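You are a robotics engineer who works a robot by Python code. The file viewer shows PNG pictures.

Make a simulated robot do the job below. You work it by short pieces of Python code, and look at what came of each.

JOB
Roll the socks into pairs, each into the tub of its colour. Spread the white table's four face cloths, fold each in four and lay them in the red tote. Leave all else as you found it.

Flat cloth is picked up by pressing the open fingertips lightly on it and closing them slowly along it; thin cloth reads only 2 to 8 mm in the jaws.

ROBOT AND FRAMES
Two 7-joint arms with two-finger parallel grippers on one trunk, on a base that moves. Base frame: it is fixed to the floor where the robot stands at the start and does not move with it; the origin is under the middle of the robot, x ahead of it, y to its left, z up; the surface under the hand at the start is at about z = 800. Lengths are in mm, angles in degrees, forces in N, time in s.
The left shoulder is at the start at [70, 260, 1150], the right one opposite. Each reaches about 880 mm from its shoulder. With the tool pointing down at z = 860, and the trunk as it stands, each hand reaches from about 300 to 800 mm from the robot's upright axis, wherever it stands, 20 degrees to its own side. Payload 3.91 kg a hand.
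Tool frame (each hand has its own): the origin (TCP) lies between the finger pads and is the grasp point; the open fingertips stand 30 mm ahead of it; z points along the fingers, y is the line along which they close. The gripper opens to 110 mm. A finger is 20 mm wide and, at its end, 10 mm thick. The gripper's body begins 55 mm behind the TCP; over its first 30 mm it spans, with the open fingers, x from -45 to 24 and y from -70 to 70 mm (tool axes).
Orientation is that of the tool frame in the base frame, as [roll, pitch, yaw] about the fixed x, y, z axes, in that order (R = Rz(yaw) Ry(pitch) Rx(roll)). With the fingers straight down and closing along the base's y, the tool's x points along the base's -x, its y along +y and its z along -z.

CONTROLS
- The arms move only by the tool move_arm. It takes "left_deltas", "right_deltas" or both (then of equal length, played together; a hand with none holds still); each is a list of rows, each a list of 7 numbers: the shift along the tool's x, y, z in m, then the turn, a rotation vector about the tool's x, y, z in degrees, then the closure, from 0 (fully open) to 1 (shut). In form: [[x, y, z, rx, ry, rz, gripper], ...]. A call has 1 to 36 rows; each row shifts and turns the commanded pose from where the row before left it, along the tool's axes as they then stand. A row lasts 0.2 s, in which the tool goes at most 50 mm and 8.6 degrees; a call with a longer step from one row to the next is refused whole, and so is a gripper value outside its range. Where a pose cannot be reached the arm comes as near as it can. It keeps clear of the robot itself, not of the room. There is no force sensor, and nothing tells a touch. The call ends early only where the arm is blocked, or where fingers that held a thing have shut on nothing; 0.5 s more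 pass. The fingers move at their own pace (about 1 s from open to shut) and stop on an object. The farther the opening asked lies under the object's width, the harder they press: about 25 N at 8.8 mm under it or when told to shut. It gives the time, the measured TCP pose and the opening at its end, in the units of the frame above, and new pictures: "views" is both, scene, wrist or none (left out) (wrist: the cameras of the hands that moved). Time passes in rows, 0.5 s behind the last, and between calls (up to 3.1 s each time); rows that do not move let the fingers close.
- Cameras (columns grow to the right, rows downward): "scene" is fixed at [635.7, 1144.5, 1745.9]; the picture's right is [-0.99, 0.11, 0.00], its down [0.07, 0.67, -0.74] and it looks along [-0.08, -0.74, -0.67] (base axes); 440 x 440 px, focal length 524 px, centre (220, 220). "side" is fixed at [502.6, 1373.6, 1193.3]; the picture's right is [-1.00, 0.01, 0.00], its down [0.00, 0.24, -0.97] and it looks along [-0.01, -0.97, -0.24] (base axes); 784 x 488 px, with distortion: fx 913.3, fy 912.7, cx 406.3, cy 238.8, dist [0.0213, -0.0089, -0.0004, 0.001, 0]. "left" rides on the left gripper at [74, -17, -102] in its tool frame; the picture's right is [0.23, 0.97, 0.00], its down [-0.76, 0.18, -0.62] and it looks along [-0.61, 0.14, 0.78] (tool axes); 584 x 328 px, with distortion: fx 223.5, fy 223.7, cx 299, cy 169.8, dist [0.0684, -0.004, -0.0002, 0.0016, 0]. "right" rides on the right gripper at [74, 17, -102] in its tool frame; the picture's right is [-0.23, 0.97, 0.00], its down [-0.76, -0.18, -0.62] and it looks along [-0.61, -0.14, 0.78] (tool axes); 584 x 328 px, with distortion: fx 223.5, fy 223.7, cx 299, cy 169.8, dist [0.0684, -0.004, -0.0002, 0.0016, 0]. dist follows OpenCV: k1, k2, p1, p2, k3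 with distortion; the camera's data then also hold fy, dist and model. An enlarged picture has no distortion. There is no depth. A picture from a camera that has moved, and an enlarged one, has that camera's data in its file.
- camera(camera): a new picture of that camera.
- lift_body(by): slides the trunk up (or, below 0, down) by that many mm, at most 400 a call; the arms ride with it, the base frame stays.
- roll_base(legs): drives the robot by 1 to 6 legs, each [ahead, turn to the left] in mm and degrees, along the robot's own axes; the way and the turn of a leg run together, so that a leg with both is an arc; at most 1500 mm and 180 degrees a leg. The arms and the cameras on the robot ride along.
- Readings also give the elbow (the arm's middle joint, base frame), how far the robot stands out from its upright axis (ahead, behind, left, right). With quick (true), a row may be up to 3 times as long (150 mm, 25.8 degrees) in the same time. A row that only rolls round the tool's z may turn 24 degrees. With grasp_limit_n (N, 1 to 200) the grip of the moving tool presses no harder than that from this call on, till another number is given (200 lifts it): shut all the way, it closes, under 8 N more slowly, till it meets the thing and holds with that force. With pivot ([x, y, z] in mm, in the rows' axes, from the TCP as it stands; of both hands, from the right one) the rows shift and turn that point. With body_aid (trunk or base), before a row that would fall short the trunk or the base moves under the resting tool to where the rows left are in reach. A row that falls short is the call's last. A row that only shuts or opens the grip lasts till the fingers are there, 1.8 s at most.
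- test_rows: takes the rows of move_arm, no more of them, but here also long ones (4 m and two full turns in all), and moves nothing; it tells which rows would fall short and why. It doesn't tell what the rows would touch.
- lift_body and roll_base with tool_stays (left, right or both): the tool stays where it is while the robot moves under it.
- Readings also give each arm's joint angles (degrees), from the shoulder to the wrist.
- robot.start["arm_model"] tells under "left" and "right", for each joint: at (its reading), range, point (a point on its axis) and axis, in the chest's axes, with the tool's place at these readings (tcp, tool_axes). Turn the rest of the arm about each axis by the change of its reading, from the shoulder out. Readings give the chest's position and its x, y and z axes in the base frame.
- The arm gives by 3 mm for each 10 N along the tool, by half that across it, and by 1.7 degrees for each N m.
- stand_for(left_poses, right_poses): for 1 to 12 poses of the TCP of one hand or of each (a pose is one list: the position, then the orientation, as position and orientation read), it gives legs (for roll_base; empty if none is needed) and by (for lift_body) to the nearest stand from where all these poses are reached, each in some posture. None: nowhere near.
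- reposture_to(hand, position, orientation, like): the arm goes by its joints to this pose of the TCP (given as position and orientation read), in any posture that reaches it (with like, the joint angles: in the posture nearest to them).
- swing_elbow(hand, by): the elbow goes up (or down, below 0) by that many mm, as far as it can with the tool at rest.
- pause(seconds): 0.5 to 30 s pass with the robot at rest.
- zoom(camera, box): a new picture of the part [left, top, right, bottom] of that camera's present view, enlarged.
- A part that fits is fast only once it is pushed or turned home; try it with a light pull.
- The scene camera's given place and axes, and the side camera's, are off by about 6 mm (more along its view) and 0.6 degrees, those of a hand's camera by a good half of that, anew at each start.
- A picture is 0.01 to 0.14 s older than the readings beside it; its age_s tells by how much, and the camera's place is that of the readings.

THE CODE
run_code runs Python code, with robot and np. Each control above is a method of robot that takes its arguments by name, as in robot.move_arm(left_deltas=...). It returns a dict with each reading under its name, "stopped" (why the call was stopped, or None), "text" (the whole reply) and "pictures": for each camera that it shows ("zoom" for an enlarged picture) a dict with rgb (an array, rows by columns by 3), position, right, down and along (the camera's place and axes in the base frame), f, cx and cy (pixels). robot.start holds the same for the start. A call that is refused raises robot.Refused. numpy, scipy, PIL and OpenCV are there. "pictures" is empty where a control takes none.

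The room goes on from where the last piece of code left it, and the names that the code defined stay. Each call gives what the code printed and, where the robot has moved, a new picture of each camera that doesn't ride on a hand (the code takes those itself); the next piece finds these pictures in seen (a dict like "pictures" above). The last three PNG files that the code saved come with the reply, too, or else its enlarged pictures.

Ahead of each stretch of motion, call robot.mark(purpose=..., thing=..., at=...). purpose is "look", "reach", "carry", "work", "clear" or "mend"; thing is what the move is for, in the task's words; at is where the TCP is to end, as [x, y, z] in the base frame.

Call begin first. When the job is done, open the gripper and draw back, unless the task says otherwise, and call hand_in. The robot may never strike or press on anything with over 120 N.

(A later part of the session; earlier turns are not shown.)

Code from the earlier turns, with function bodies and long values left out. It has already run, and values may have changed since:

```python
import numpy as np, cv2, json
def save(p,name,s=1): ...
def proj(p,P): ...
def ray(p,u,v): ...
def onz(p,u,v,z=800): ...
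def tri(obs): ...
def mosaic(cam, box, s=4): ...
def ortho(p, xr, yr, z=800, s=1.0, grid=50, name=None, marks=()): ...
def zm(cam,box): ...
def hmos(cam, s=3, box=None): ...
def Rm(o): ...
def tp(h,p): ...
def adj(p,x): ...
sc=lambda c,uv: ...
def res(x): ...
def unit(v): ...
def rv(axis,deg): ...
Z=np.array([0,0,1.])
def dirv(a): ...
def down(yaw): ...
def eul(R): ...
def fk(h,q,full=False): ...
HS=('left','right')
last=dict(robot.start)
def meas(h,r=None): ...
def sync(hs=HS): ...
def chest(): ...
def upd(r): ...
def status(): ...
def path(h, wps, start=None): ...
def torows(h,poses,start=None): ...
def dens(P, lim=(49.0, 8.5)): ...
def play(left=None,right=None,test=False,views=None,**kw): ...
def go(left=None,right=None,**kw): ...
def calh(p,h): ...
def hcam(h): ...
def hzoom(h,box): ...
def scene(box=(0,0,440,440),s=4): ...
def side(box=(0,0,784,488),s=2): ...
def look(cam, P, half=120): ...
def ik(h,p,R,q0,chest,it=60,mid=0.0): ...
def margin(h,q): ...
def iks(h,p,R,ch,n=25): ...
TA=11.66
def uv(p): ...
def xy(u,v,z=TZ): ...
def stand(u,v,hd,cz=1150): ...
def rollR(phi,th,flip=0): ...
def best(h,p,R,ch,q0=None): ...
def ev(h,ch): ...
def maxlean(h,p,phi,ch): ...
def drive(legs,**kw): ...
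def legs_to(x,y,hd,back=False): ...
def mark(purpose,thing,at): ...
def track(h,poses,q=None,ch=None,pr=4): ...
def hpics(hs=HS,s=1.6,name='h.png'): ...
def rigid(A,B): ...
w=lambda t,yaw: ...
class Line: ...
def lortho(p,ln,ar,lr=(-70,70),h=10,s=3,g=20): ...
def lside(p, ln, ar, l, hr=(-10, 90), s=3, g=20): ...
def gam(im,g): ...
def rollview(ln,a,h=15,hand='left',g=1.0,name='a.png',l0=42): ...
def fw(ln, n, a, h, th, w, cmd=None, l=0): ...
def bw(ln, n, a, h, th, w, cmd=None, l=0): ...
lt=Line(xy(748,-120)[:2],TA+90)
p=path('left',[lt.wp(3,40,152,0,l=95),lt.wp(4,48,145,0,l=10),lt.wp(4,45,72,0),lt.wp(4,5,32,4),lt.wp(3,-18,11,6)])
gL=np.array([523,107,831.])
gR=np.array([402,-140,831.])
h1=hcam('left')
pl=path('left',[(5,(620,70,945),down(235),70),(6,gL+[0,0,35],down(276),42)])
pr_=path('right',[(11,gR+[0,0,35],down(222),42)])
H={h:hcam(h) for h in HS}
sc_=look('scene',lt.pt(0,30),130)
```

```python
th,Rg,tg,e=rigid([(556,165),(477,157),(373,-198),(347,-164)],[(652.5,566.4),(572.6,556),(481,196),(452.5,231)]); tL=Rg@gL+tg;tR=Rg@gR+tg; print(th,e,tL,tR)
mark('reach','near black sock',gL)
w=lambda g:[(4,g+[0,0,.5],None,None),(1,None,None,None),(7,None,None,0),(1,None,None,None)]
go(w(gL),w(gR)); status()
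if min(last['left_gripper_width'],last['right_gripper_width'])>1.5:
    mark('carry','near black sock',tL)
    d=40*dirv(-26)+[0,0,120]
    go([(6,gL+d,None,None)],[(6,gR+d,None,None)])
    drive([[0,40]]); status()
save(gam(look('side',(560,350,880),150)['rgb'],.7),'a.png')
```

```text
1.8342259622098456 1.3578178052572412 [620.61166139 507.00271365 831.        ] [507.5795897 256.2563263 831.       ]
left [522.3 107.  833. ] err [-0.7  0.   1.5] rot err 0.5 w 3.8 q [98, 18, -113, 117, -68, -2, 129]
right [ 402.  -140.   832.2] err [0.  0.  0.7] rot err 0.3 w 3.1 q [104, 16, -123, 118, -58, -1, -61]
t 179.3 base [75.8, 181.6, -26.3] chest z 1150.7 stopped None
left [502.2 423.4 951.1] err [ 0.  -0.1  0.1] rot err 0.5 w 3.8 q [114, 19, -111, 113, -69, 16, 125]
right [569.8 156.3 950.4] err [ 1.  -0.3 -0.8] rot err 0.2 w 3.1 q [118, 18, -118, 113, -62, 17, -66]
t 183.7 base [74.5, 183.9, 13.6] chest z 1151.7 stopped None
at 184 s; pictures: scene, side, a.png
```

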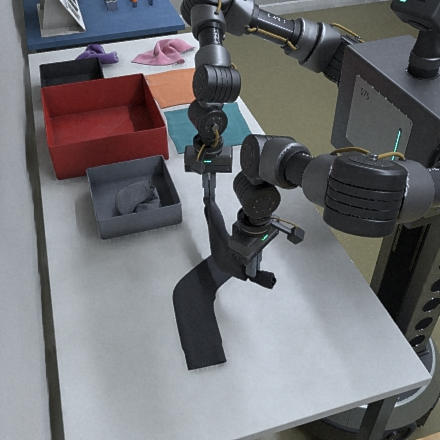

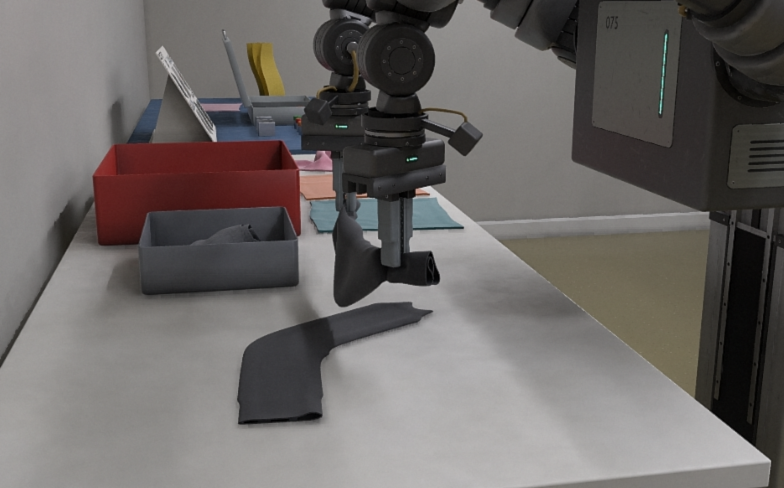

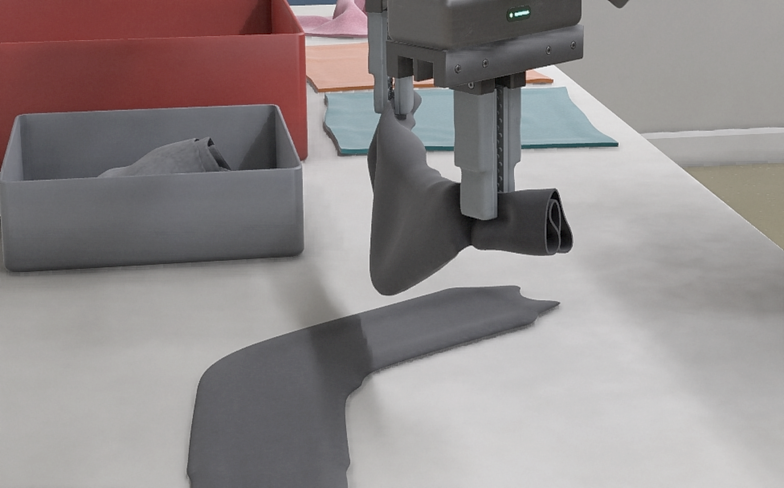

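```python
mark('carry','near black sock',tL)
o=50*dirv(-20)
pl=path('left',[(7,tL+o+[0,0,72],down(277.8),None),(6,tL+[0,0,6],None,None),(1,None,None,None)]);pr_=path('right',[(7,tR+o+[0,0,72],down(223.8),None),(6,tR+[0,0,6],None,None),(1,None,None,None)]); print(track('left',pl,pr=0),track('right',pr_,pr=0))
play(pl,pr_); status()
H={h:hcam(h) for h in HS}
save(gam(np.vstack([H[h]['rgb'] for h in HS]),.6),'h.png',1.6);save(gam(look('side',(590,400,830),110)['rgb'],.7),'a.png')
```

```text
(np.float64(15.86583445458649), array([  96.91653204,   16.16662023, -116.99339055,   74.30073965,
        -67.45003216,   12.99815261,   53.34190275])) (np.float64(18.545400501662414), array([  99.48554059,    1.40924243, -113.96879268,  105.43563912,
        -64.71665913,    3.03480393,  -17.49372351]))
left [620.7 505.2 836.8] err [ 0.1 -1.8 -0.2] rot err 0.5 w 3.8 q [101, 14, -126, 76, -60, 18, 57]
right [509.1 255.6 836.2] err [ 1.5 -0.7 -0.8] rot err 0.2 w 3.1 q [101, 1, -116, 106, -62, 4, -17]
t 186.9 base [74.5, 183.9, 13.6] chest z 1150.8 stopped None
at 187 s; pictures: scene, side, h.png, a.png
```

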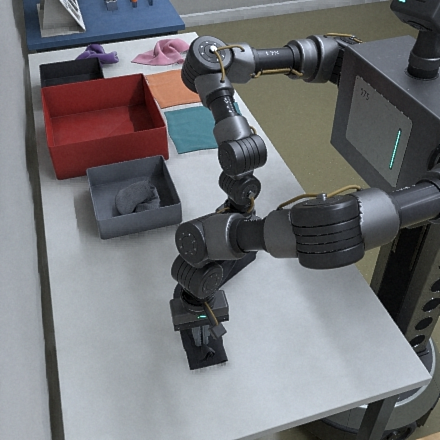

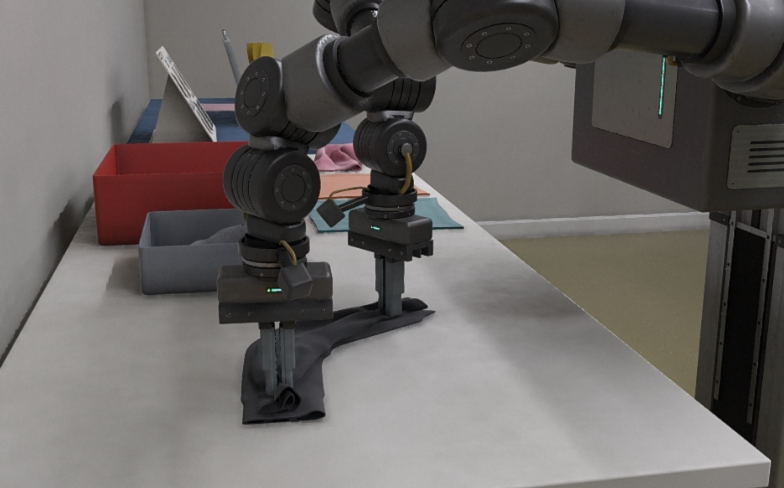

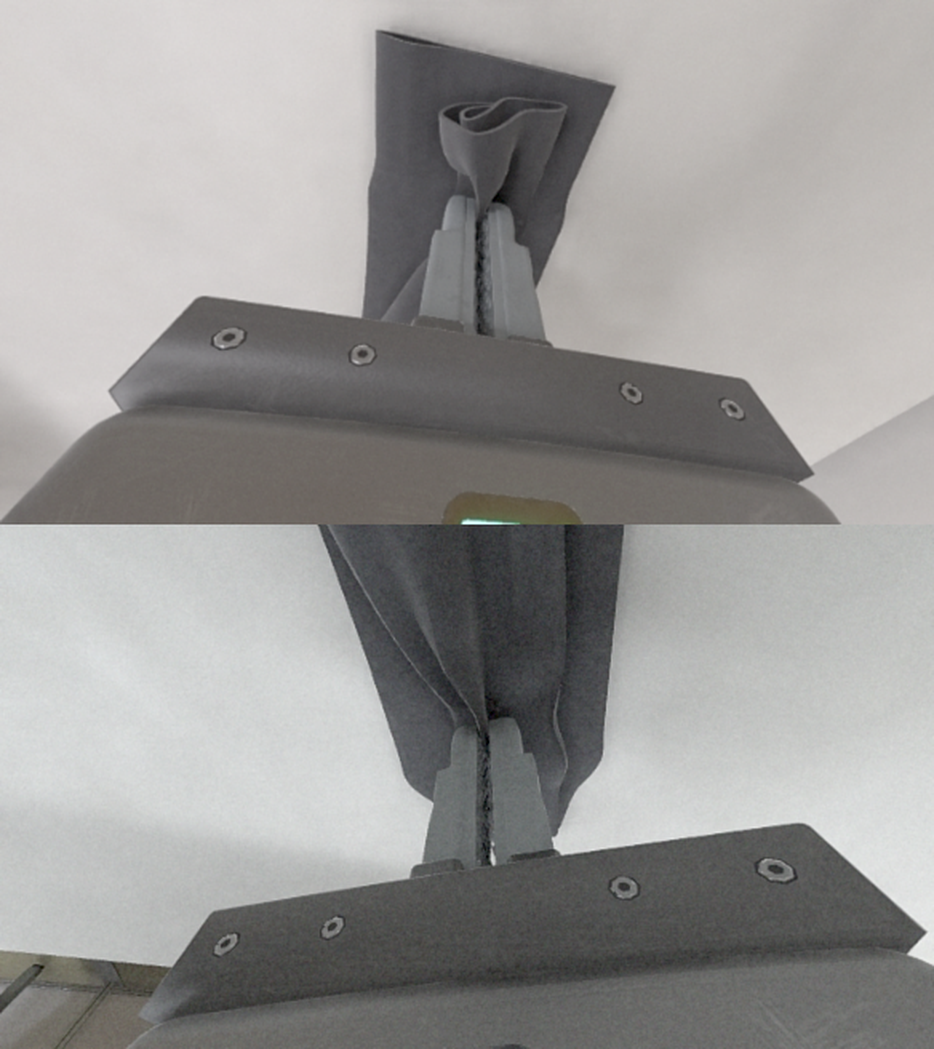

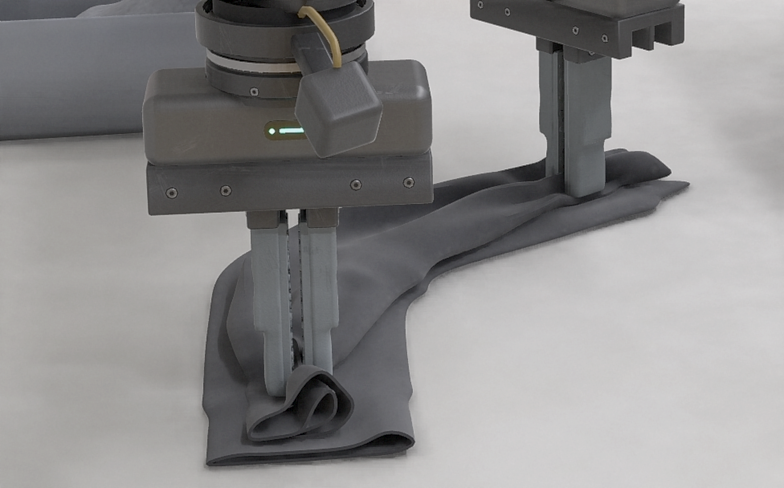

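```python
mark('clear','near black sock',tL+[0,0,110])
go([(6,tL+[0,0,5],None,52),(1,None,None,None),(5,tL+[5,-10,100],down(262),None)],[(6,tR+[0,0,4],None,50),(1,None,None,None),(5,tR+[10,-30,100],None,None)]); status()
H={h:hcam(h) for h in HS}
save(gam(np.vstack([H[h]['rgb'] for h in HS]),.6),'h.png',1.6);save(gam(look('side',(590,400,830),110)['rgb'],.7),'a.png')
```

```text
left [625.4 495.8 930.9] err [-0.2 -1.2 -0.1] rot err 0.4 w 51.8 q [112, 13, -127, 79, -62, 27, 44]
right [518.7 225.3 930.6] err [ 1.1 -1.  -0.4] rot err 0.2 w 50.4 q [112, 8, -111, 113, -66, 13, -16]
t 194.7 base [74.5, 183.9, 13.6] chest z 1151.6 stopped None
at 195 s; pictures: scene, side, h.png, a.png
```

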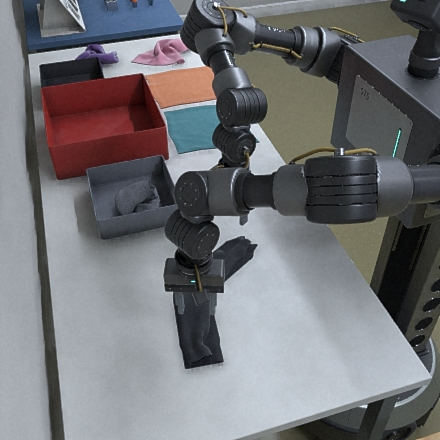

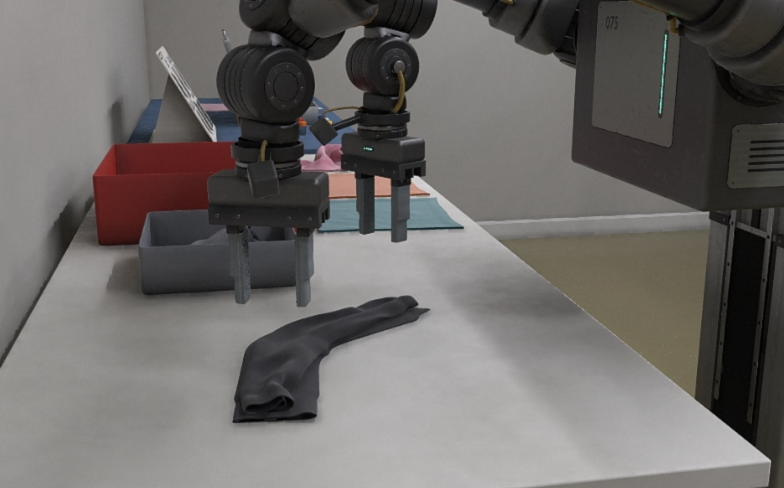

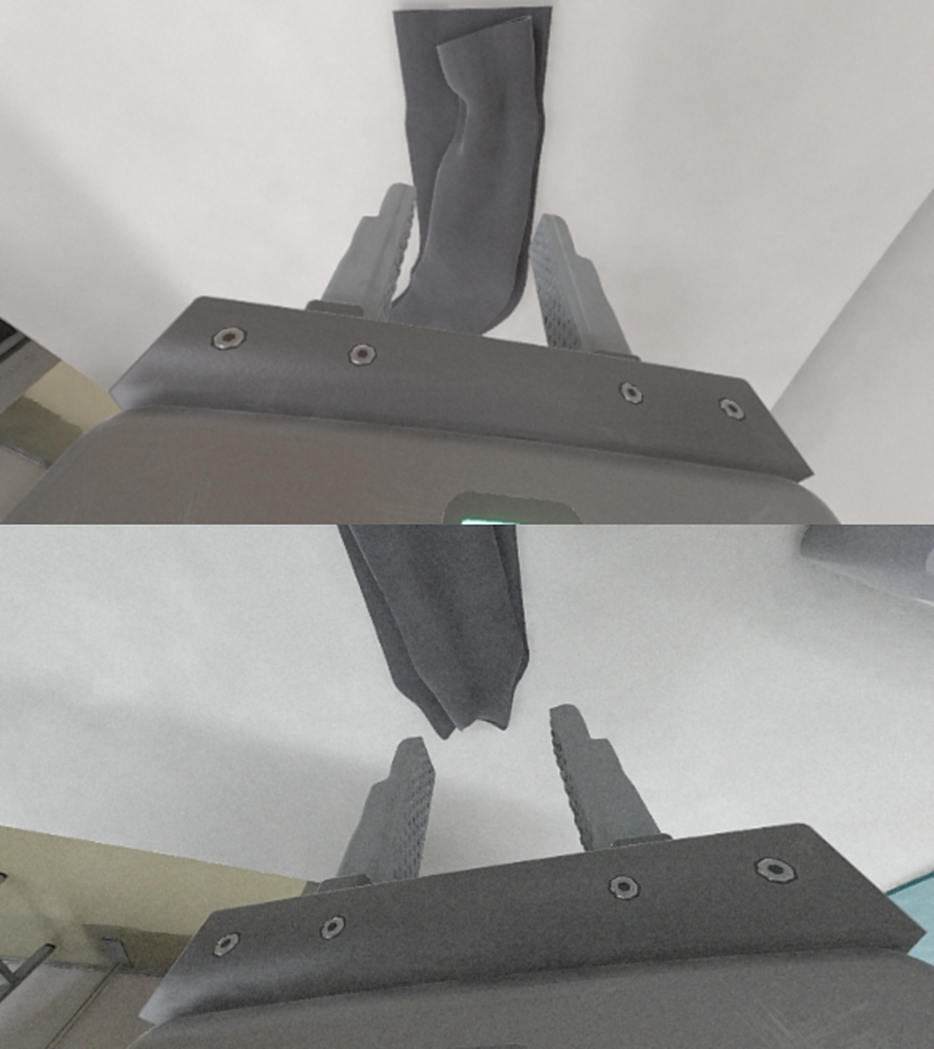

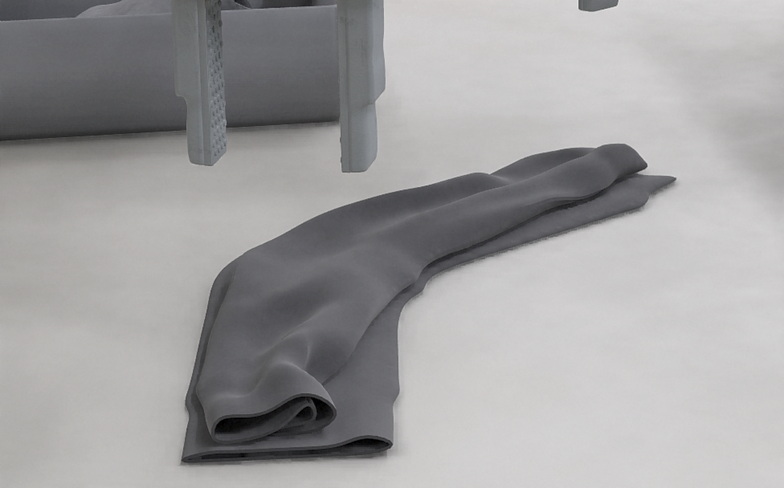

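```python
save(gam(np.hstack([ortho(H['right'],(420,700),(150,400),806,2.2),ortho(H['left'],(420,700),(300,600),806,2.2)]),.6),'a.png')
spots=[((490,238),43),((560,300),43),((630,385),75),((622,500),97)]
bx,by,_=last['robot x, y, heading']
for hd in(-2,-8,-14,-20): print(hd,ev('left',(np.array([bx,by,1150]),rv(Z,hd))).round(0))
```

```text
-2 [-7. 30.  7. 26.  5. 35.  4. 46.]
-8 [ 2. 31.  8. 25.  6. 37.  4. 50.]
-14 [ 5. 32.  7. 26.  6. 39.  3. 50.]
-20 [ 8. 34.  7. 26.  5. 42.  2. 47.]
at 195 s; pictures: a.png
```

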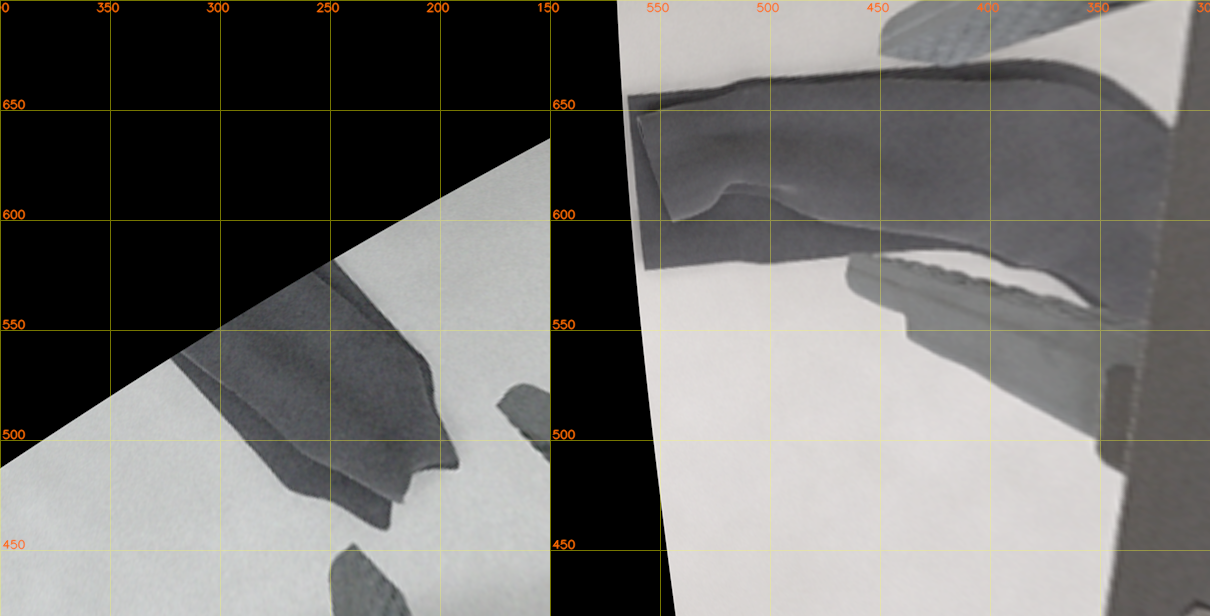

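```python
ln=Line((477,209),42.5)
mark('reach','black socks, toe end',ln.pose(42,1.5,-9)[0])
drive([[0,-27]])
pl=path('left',[ln.wp(12,23,32,-5,50)]); print(track('left',pl,pr=0))
play(pl,path('right',[(8,(470,-110,950),None,None)])); status()
save(gam(lortho(hcam('left'),ln,(-40,130),h=6,s=4),.6),'a.png')
```

```text
(np.float64(15.080209341924217), array([ 105.94377712,   13.62666041, -118.20803096,  128.91979066,
        -66.34141443,   -3.52206943,  -12.40893275]))
left [490.2 222.8 861.7] err [-1.8  0.  -0.2] rot err 0.3 w 51.8 q [112, 10, -127, 129, -57, -3, -12]
right [ 471.1 -110.1  949.6] err [ 1.1 -0.1 -0.4] rot err 0.2 w 50.4 q [116, 26, -114, 120, -68, 14, -29]
t 199.6 base [76.5, 179.1, -14.0] chest z 1151.6 stopped None
at 200 s; pictures: scene, side, a.png
```

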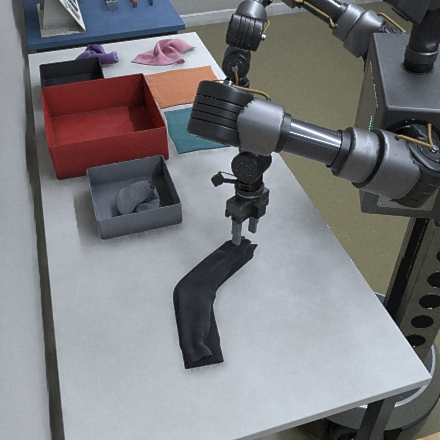

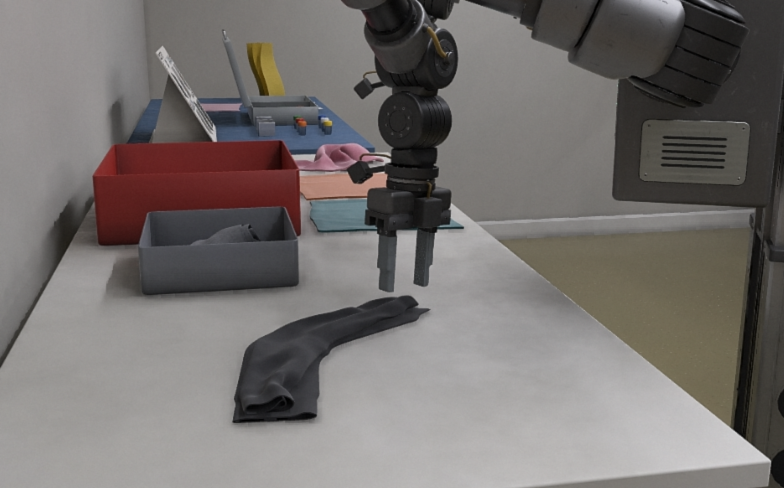

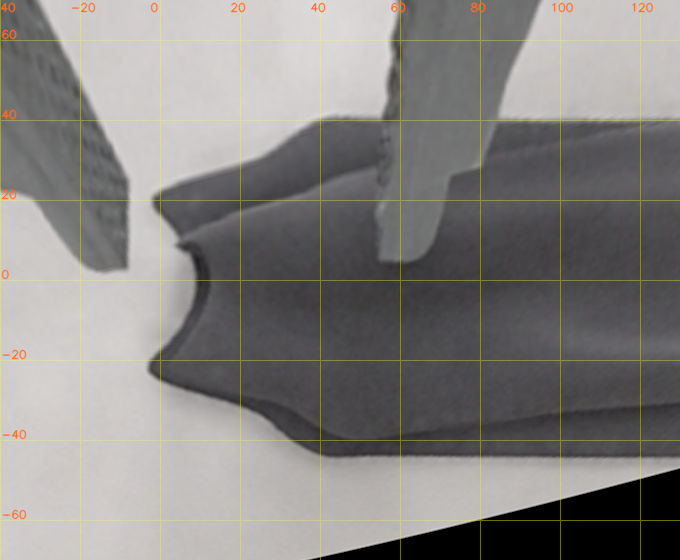

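```python
L_=-2
mark('reach','black socks, toe end',ln.pose(44,1.5,-9)[0])
go([ln.wp(4,25,2.5,-5,50,l=L_),ln.wp(1,25,2.5,-5,50,l=L_),ln.wp(8,44,1.5,-9,0,l=L_),(1,None,None,None)]); status()
if last['left_gripper_width']>3.5:
    mark('work','black socks',ln.pose(124,27,54)[0])
    go([ln.wp(3,50,28,10,l=L_),ln.wp(4,76,50,35,l=L_),ln.wp(5,124,27,54,l=L_)]); status()
save(gam(hcam('left')['rgb'],.6),'h.png',1.6); save(gam(look('side',ln.pt(100,20),80)['rgb'],.6),'a.png')
```

```text
left [505.7 233.4 833.5] err [-1.6 -0.7  2.4] rot err 0.6 w 5.9 q [106, 10, -127, 126, -62, -8, -14]
right [ 470.2 -110.5  949.7] err [ 0.2 -0.5 -0.3] rot err 0.2 w 50.4 q [116, 26, -114, 120, -68, 14, -29]
t 202.5 base [76.5, 179.1, -14.0] chest z 1151.6 stopped None
left [586.7 308.3 844.6] err [-1.   0.6 -0. ] rot err 0.6 w 5.6 q [95, 43, -127, 88, -38, 57, -68]
right [ 470.7 -110.2  949.7] err [ 0.7 -0.2 -0.3] rot err 0.2 w 50.4 q [116, 26, -115, 120, -67, 14, -28]
t 205.5 base [76.5, 179.1, -14.0] chest z 1150.1 stopped None
at 205 s; pictures: scene, side, h.png, a.png
```

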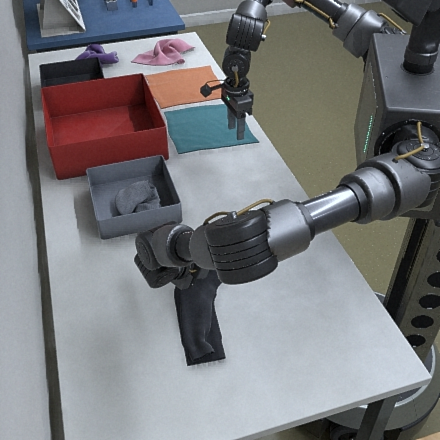

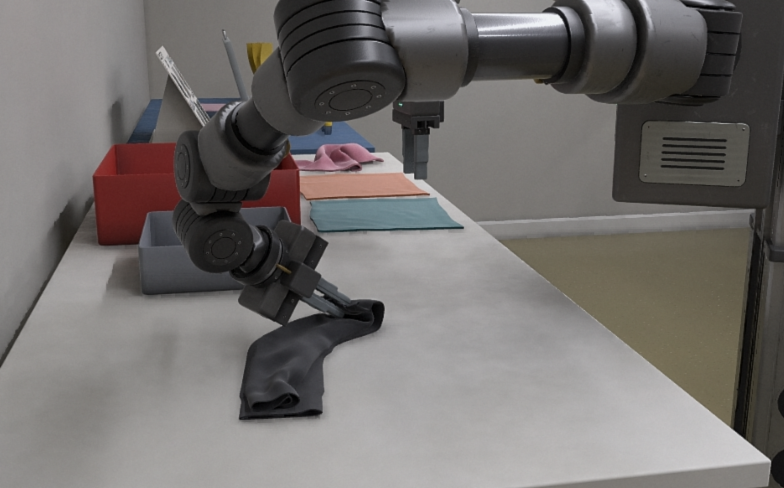

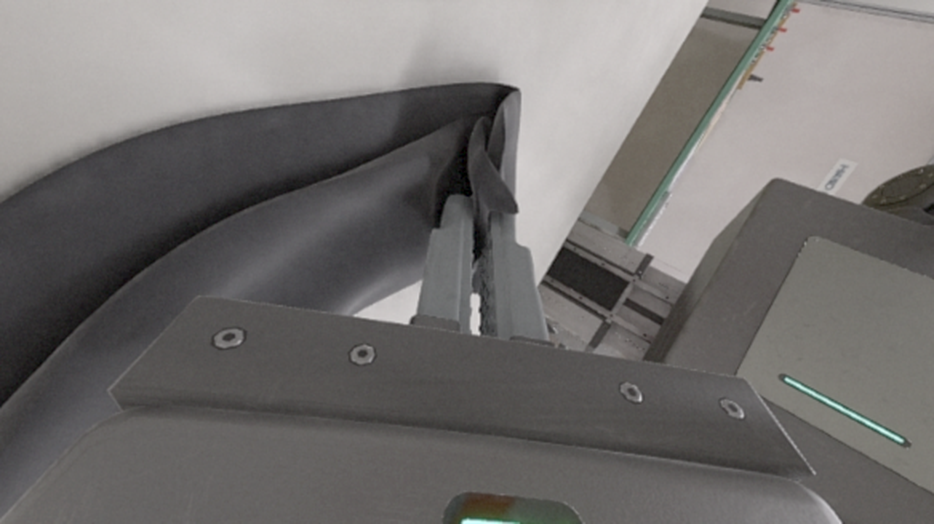

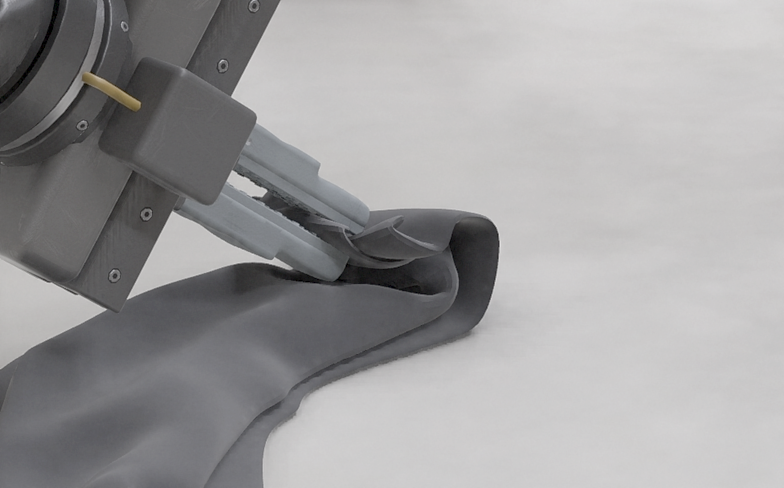

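```python
mark('work','black socks',ln.pose(112,65,-10)[0])
go([ln.wp(2,129,24,53,l=L_),ln.wp(3,128,28,53,22,l=L_),ln.wp(4,166,48,50,28,l=L_),ln.wp(4,148,76,22,42,l=L_),ln.wp(4,108,66,-10,50,l=L_)]); status()
_=rollview(ln,120,22,g=.6); save(gam(_[1]['rgb'],.6),'b.png')
```

```text
left [553.7 276.9 895.7] err [-0.4 -0.1  0.2] rot err 0.4 w 50.0 q [114, 21, -124, 126, -66, 0, -24]
right [ 470.9 -109.9  949.6] err [ 0.9  0.1 -0.4] rot err 0.2 w 50.4 q [116, 26, -115, 120, -67, 14, -28]
t 210.0 base [76.5, 179.1, -14.0] chest z 1151.6 stopped None
at 210 s; pictures: scene, side, a.png, b.png
```

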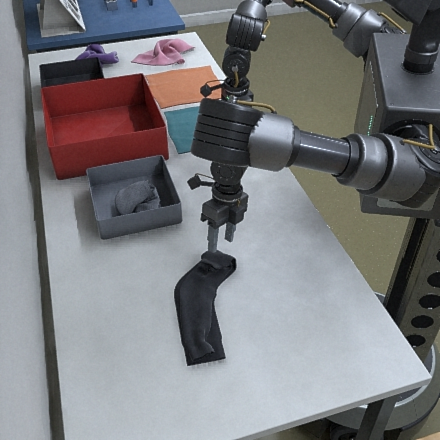

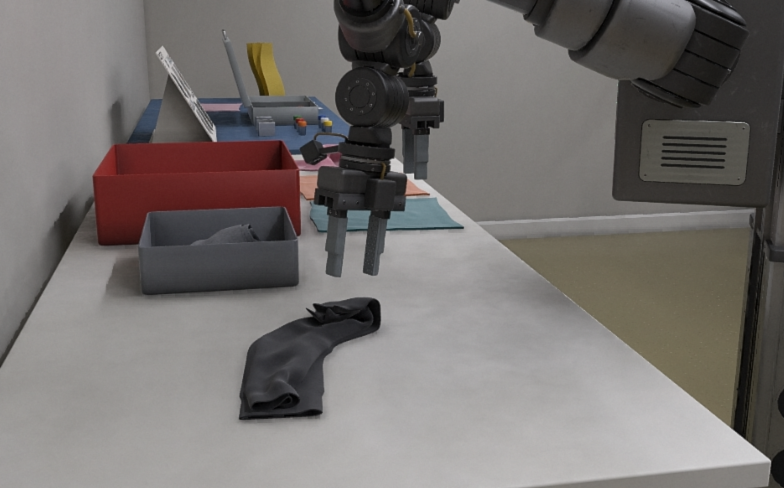

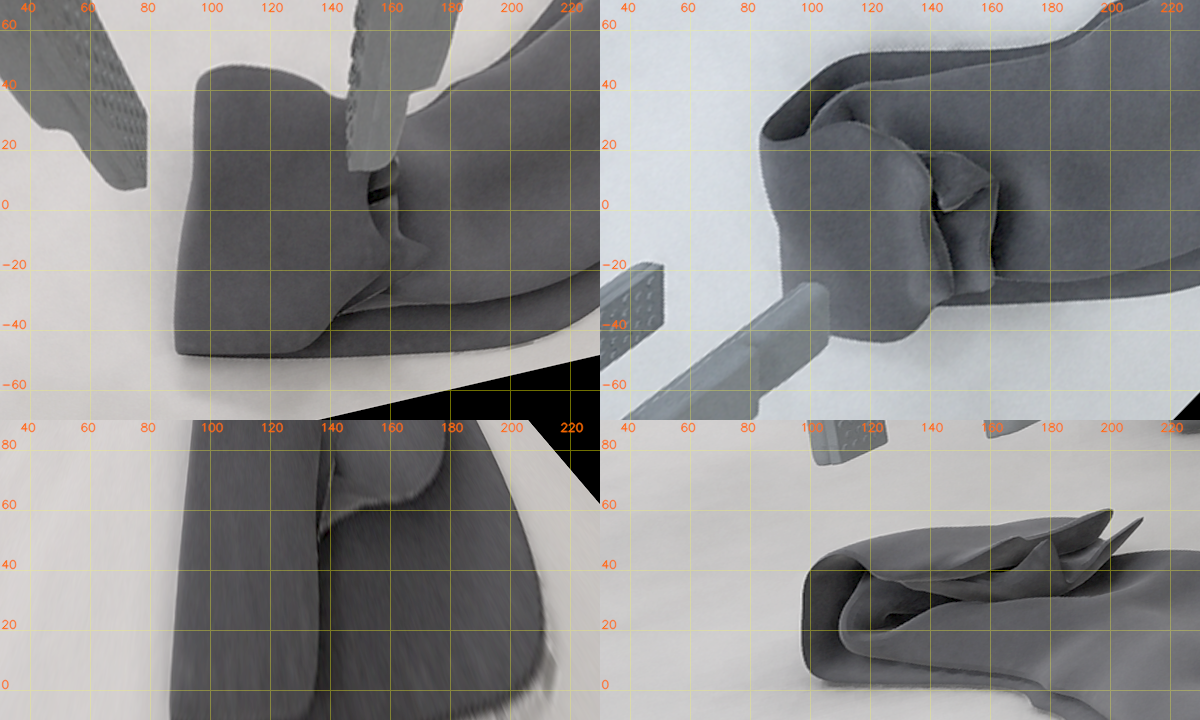

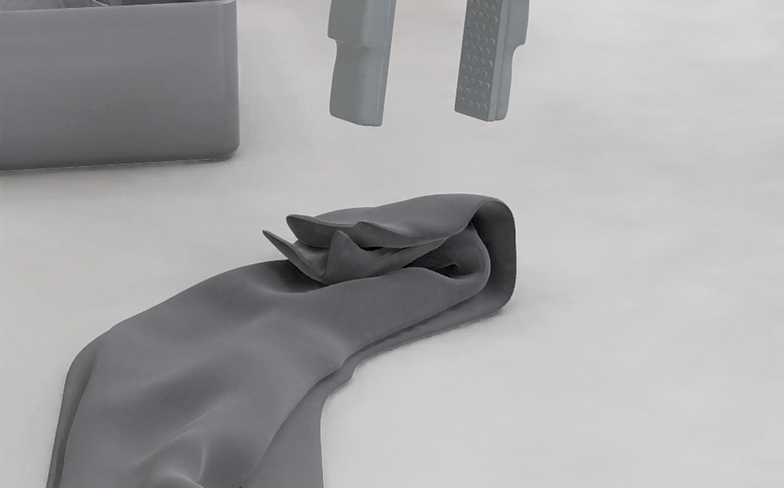

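```python
L_=0
mark('reach','black socks',fw(ln,1,131,12,-26,16)[1])
go([fw(ln,3,132,48,-12,52),fw(ln,3,132,14,-12,52),fw(ln,4,131,13,-19,32),fw(ln,4,131,12,-27,14,0),(1,None,None,None)]); status(); a1=look('side',ln.pt(130,20),70)
l2=Line(ln.pt(198,0,5)[:2],58)
mark('work','black socks',l2.pose(0,27,54)[0])
go([ln.wp(3,129,33,-3),Line(ln.pt(158,0,2)[:2],49).wp(4,0,52,27),l2.wp(4,-10,33,53),l2.wp(2,0,27,54)]); status()
save(gam(a1['rgb'],.6),'a.png');save(gam(look('side',ln.pt(185,20),70)['rgb'],.6),'b.png');save(gam(hcam('left')['rgb'],.6),'h.png',1.6)
```

```text
left [557.8 282.7 837.2] err [-1.1 -1.4  1.6] rot err 0.6 w 8.8 q [105, 6, -131, 124, -75, -13, -10]
right [ 470.5 -110.5  949.6] err [ 0.5 -0.5 -0.4] rot err 0.2 w 50.4 q [116, 26, -115, 120, -67, 14, -28]
t 213.1 base [76.5, 179.1, -14.0] chest z 1151.6 stopped None
left [632.  366.4 844.5] err [-0.5 -0.6 -0.1] rot err 0.5 w 8.4 q [90, 52, -118, 82, -44, 56, -68]
right [ 470.9 -109.8  949.7] err [ 0.9  0.2 -0.3] rot err 0.2 w 50.4 q [116, 26, -115, 120, -67, 14, -28]
t 216.2 base [76.5, 179.1, -14.0] chest z 1150.2 stopped None
at 216 s; pictures: scene, side, a.png, b.png, h.png
```

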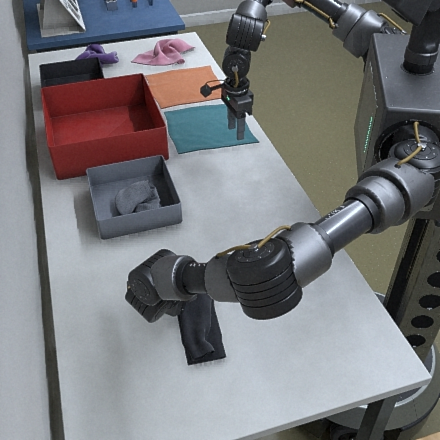

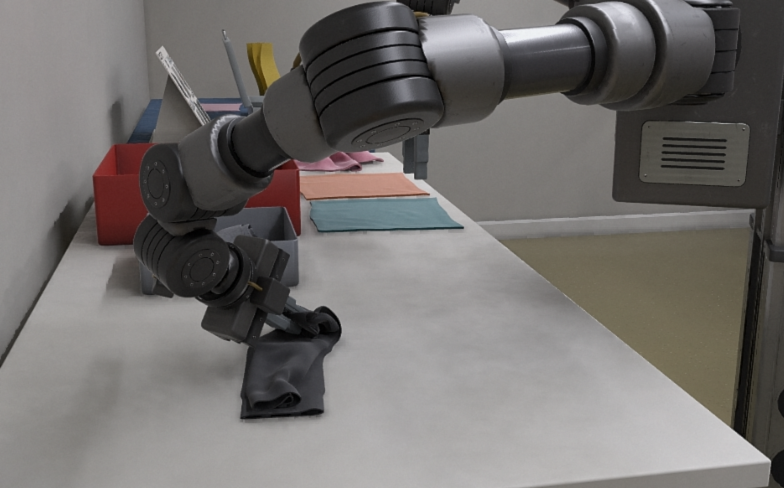

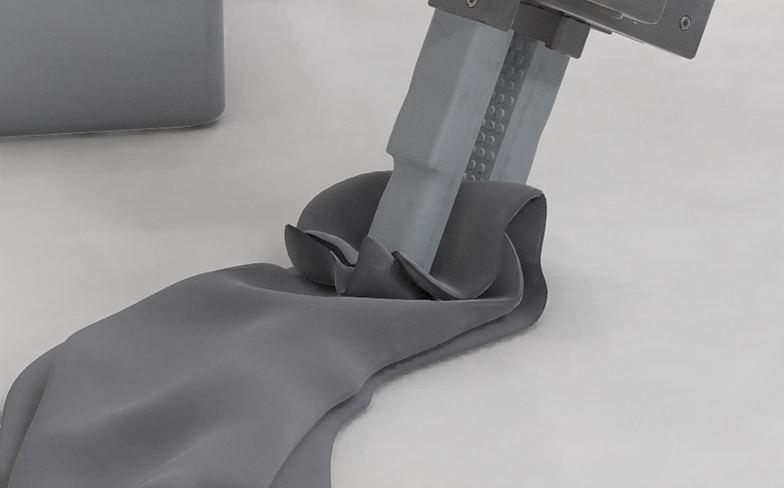

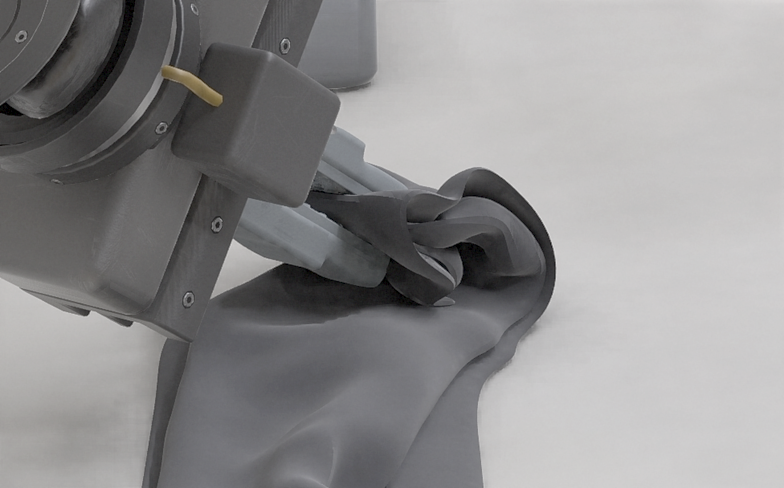

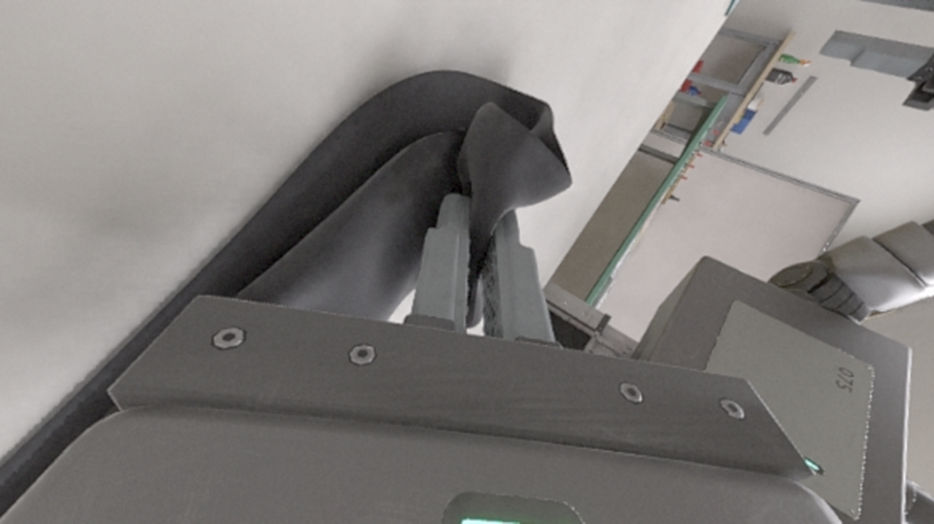

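```python
mark('work','black socks',l2.pose(-5,72,-10)[0])
l2b=Line(l2.o[:2],64)
go([l2.wp(2,11,24,53),fw(l2,1,13,21,53,8,0),fw(l2,4,13,21,53,40),fw(l2,3,52,36,50,46),l2b.wp(4,32,86,24,56),l2b.wp(4,-5,74,-10,64)]); status()
_=rollview(l2b,20,25,g=.6); save(gam(_[1]['rgb'],.6),'b.png'); save(gam(_[0]['rgb'],.6),'c.png',1.5)
```

```text
left [615.1 337.6 903.8] err [-0.   0.3  0.3] rot err 0.3 w 64.4 q [113, 31, -124, 115, -72, 5, -23]
right [ 470.9 -109.5  949.7] err [ 0.9  0.5 -0.3] rot err 0.2 w 50.4 q [116, 26, -115, 120, -67, 14, -28]
t 221.0 base [76.5, 179.1, -14.0] chest z 1152.1 stopped None
at 221 s; pictures: scene, side, a.png, b.png, c.png
```

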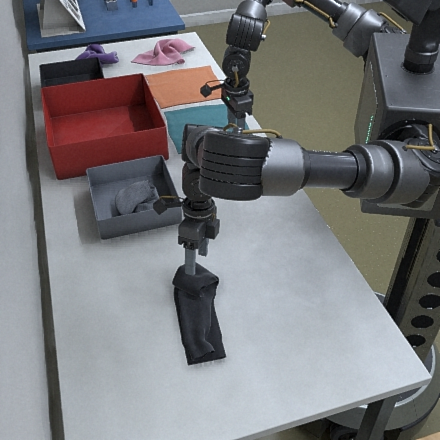

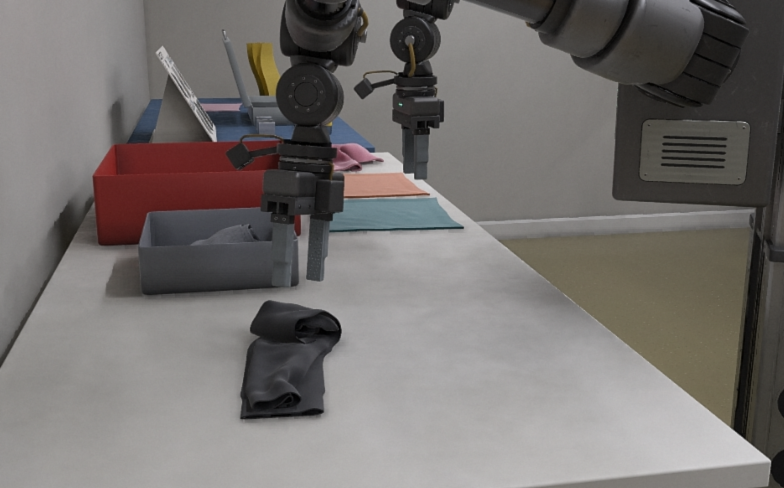

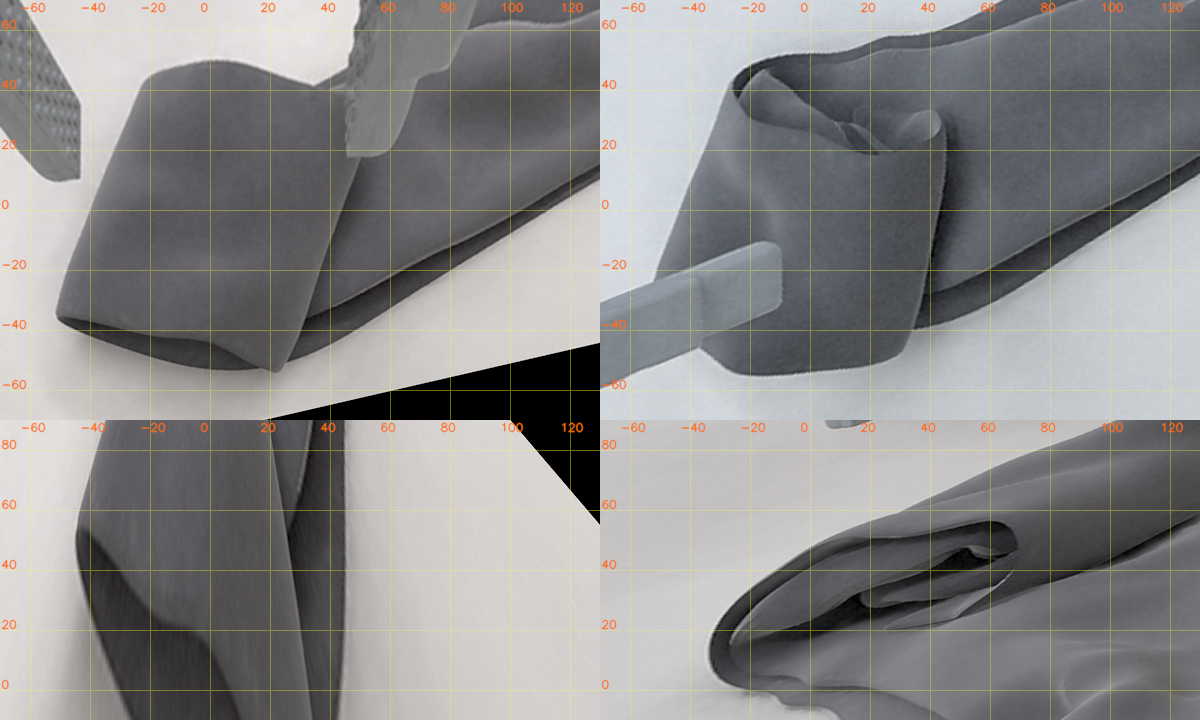

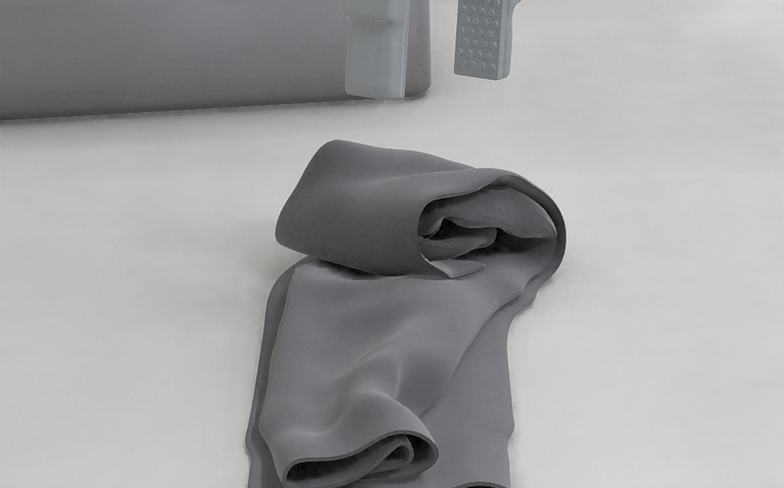

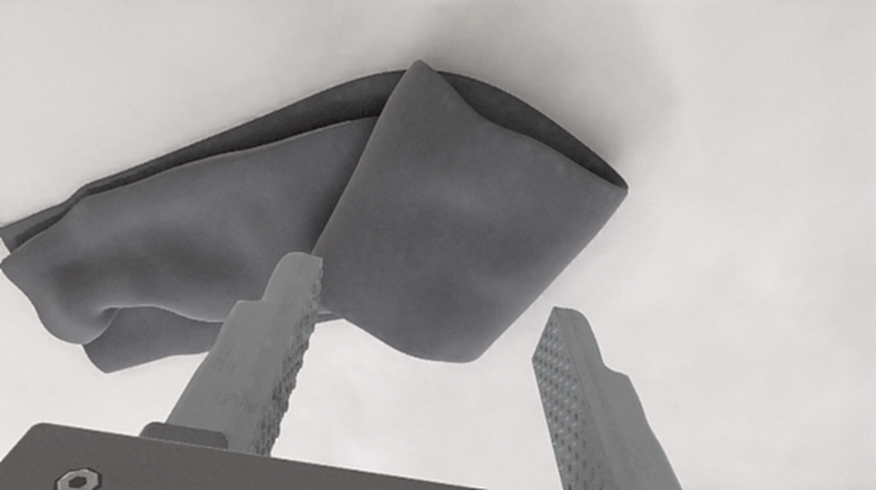

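```python
lg=Line(l2b.pt(2,0,-2)[:2],50); l3=Line(l2b.pt(13,0,-5)[:2],94); print(l3.o, l3.loc((617,560,800)))
mark('reach','black socks',fw(lg,1,20,16,-28,14)[1])
p=path('left',[fw(lg,3,21,60,-15,70),fw(lg,3,21,21,-15,70),fw(lg,4,20,19,-21,40),fw(lg,4,19,17,-29,14,0),(1,None,None,None)]); print(track('left',p,pr=0)); play(p); status(); a1=look('side',lg.pt(10,25),75)
mark('work','black socks',l3.pose(78,28,54)[0])
p=path('left',[Line(lg.pt(17)[:2],58).wp(4,0,42,-3),Line(l3.pt(32,0,-2)[:2],80).wp(5,0,60,27),Line(l3.pt(64,0,-3)[:2],99).wp(4,0,38,52),Line(l3.pt(78,0,-3)[:2],101).wp(2,0,28,54)]); print(track('left',p,pr=0)); play(p); status()
save(gam(a1['rgb'],.6),'a.png');save(gam(look('scene',l3.pt(60,20),100)['rgb'],.6),'b.png',1.5);save(gam(hcam('left')['rgb'],.6),'h.png',1.6)
```

```text
[629.79575679 355.94571466 800.        ] [204.44980623   0.          -1.46952043]
(np.float64(7.047097435643494), array([ 104.98808181,   17.53418844, -132.92379   ,  115.46042   ,
        -76.57163376,  -13.36620844,  -20.66641331]))
left [620.1 344.7 840.8] err [-1.1 -1.4  1. ] rot err 0.5 w 12.2 q [105, 17, -133, 116, -76, -13, -21]
right [ 470.7 -110.2  949.6] err [ 0.7 -0.2 -0.4] rot err 0.2 w 50.4 q [116, 26, -115, 120, -67, 14, -28]
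t 224.4 base [76.5, 179.1, -14.0] chest z 1152.1 stopped None
(np.float64(10.799694083683335), array([ 68.7909159 ,  80.87874103, -95.31544039, 103.38684257,
       -24.20790344,  27.74121041, -37.06124349]))
left [623.  456.9 845.5] err [ 0.3 -0.9 -0.1] rot err 0.4 w 10.8 q [84, 80, -115, 104, -19, 29, -35]
right [ 470.8 -109.9  949.7] err [ 0.8  0.1 -0.3] rot err 0.2 w 50.4 q [116, 26, -115, 120, -67, 14, -28]
t 228.0 base [76.5, 179.1, -14.0] chest z 1151.7 stopped None
at 229 s; pictures: scene, side, a.png, b.png, h.png
```

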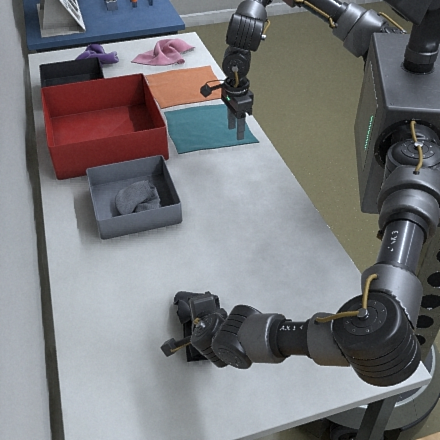

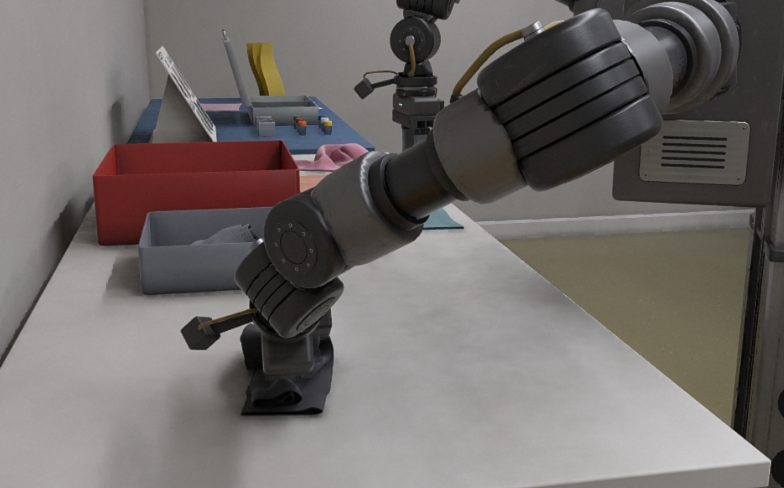

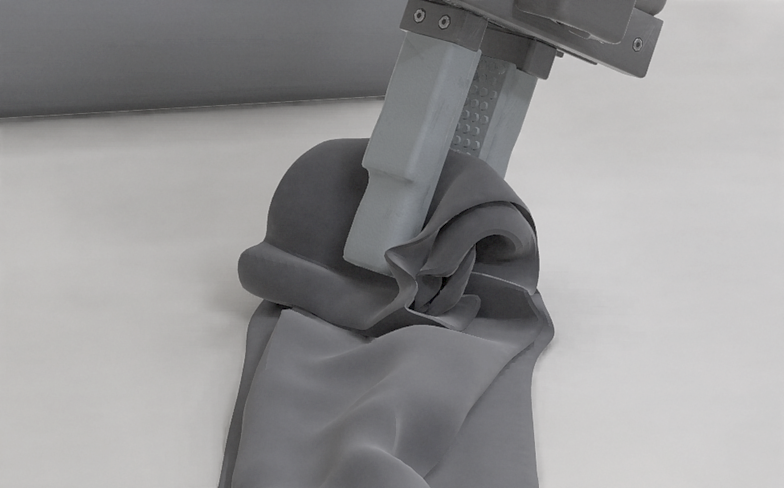

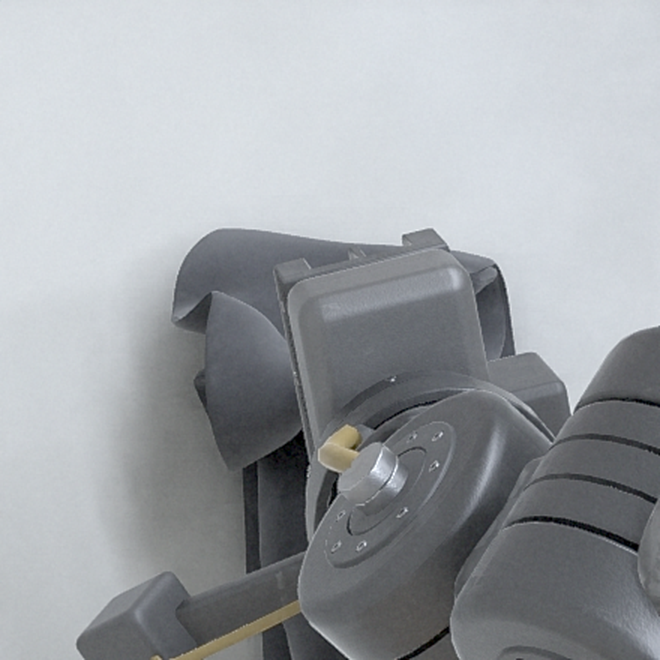

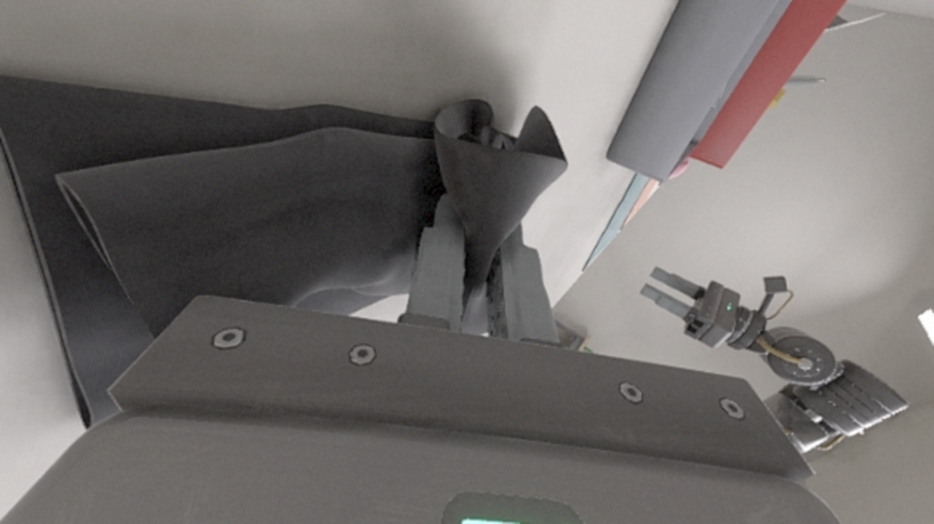

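```python
lx=Line(l3.pt(78,0,-3)[:2],101)
mark('work','black socks',l3.pose(72,80,-10)[0])
p=path('left',[lx.wp(3,14,26,53),fw(lx,1,17,22,53,11,0),fw(lx,5,17,22,53,50),fw(lx,4,62,36,50,58),l3.wp(4,118,95,24,66),l3.wp(4,72,80,-10,72)]); print(track('left',p,pr=0)); play(p); status()
_=rollview(l3,100,28,g=.6); save(gam(_[1]['rgb'],.6),'b.png'); save(gam(_[0]['rgb'],.6),'c.png',1.5)
```

```text
(np.float64(3.074294272655436), array([ 111.56525201,   43.23585157, -120.64295836,  110.85665878,
        -80.13757037,    7.78137765,   -8.43786309]))
left [625.5 422.7 908.7] err [ 0.4  0.1 -0.8] rot err 0.2 w 72.8 q [115, 42, -126, 111, -76, 9, -8]
right [ 471.  -110.3  949.4] err [ 1.  -0.3 -0.6] rot err 0.2 w 50.4 q [116, 26, -115, 120, -67, 14, -28]
t 234.8 base [76.5, 179.1, -14.0] chest z 1152.1 stopped None
at 235 s; pictures: scene, side, a.png, b.png, c.png
```

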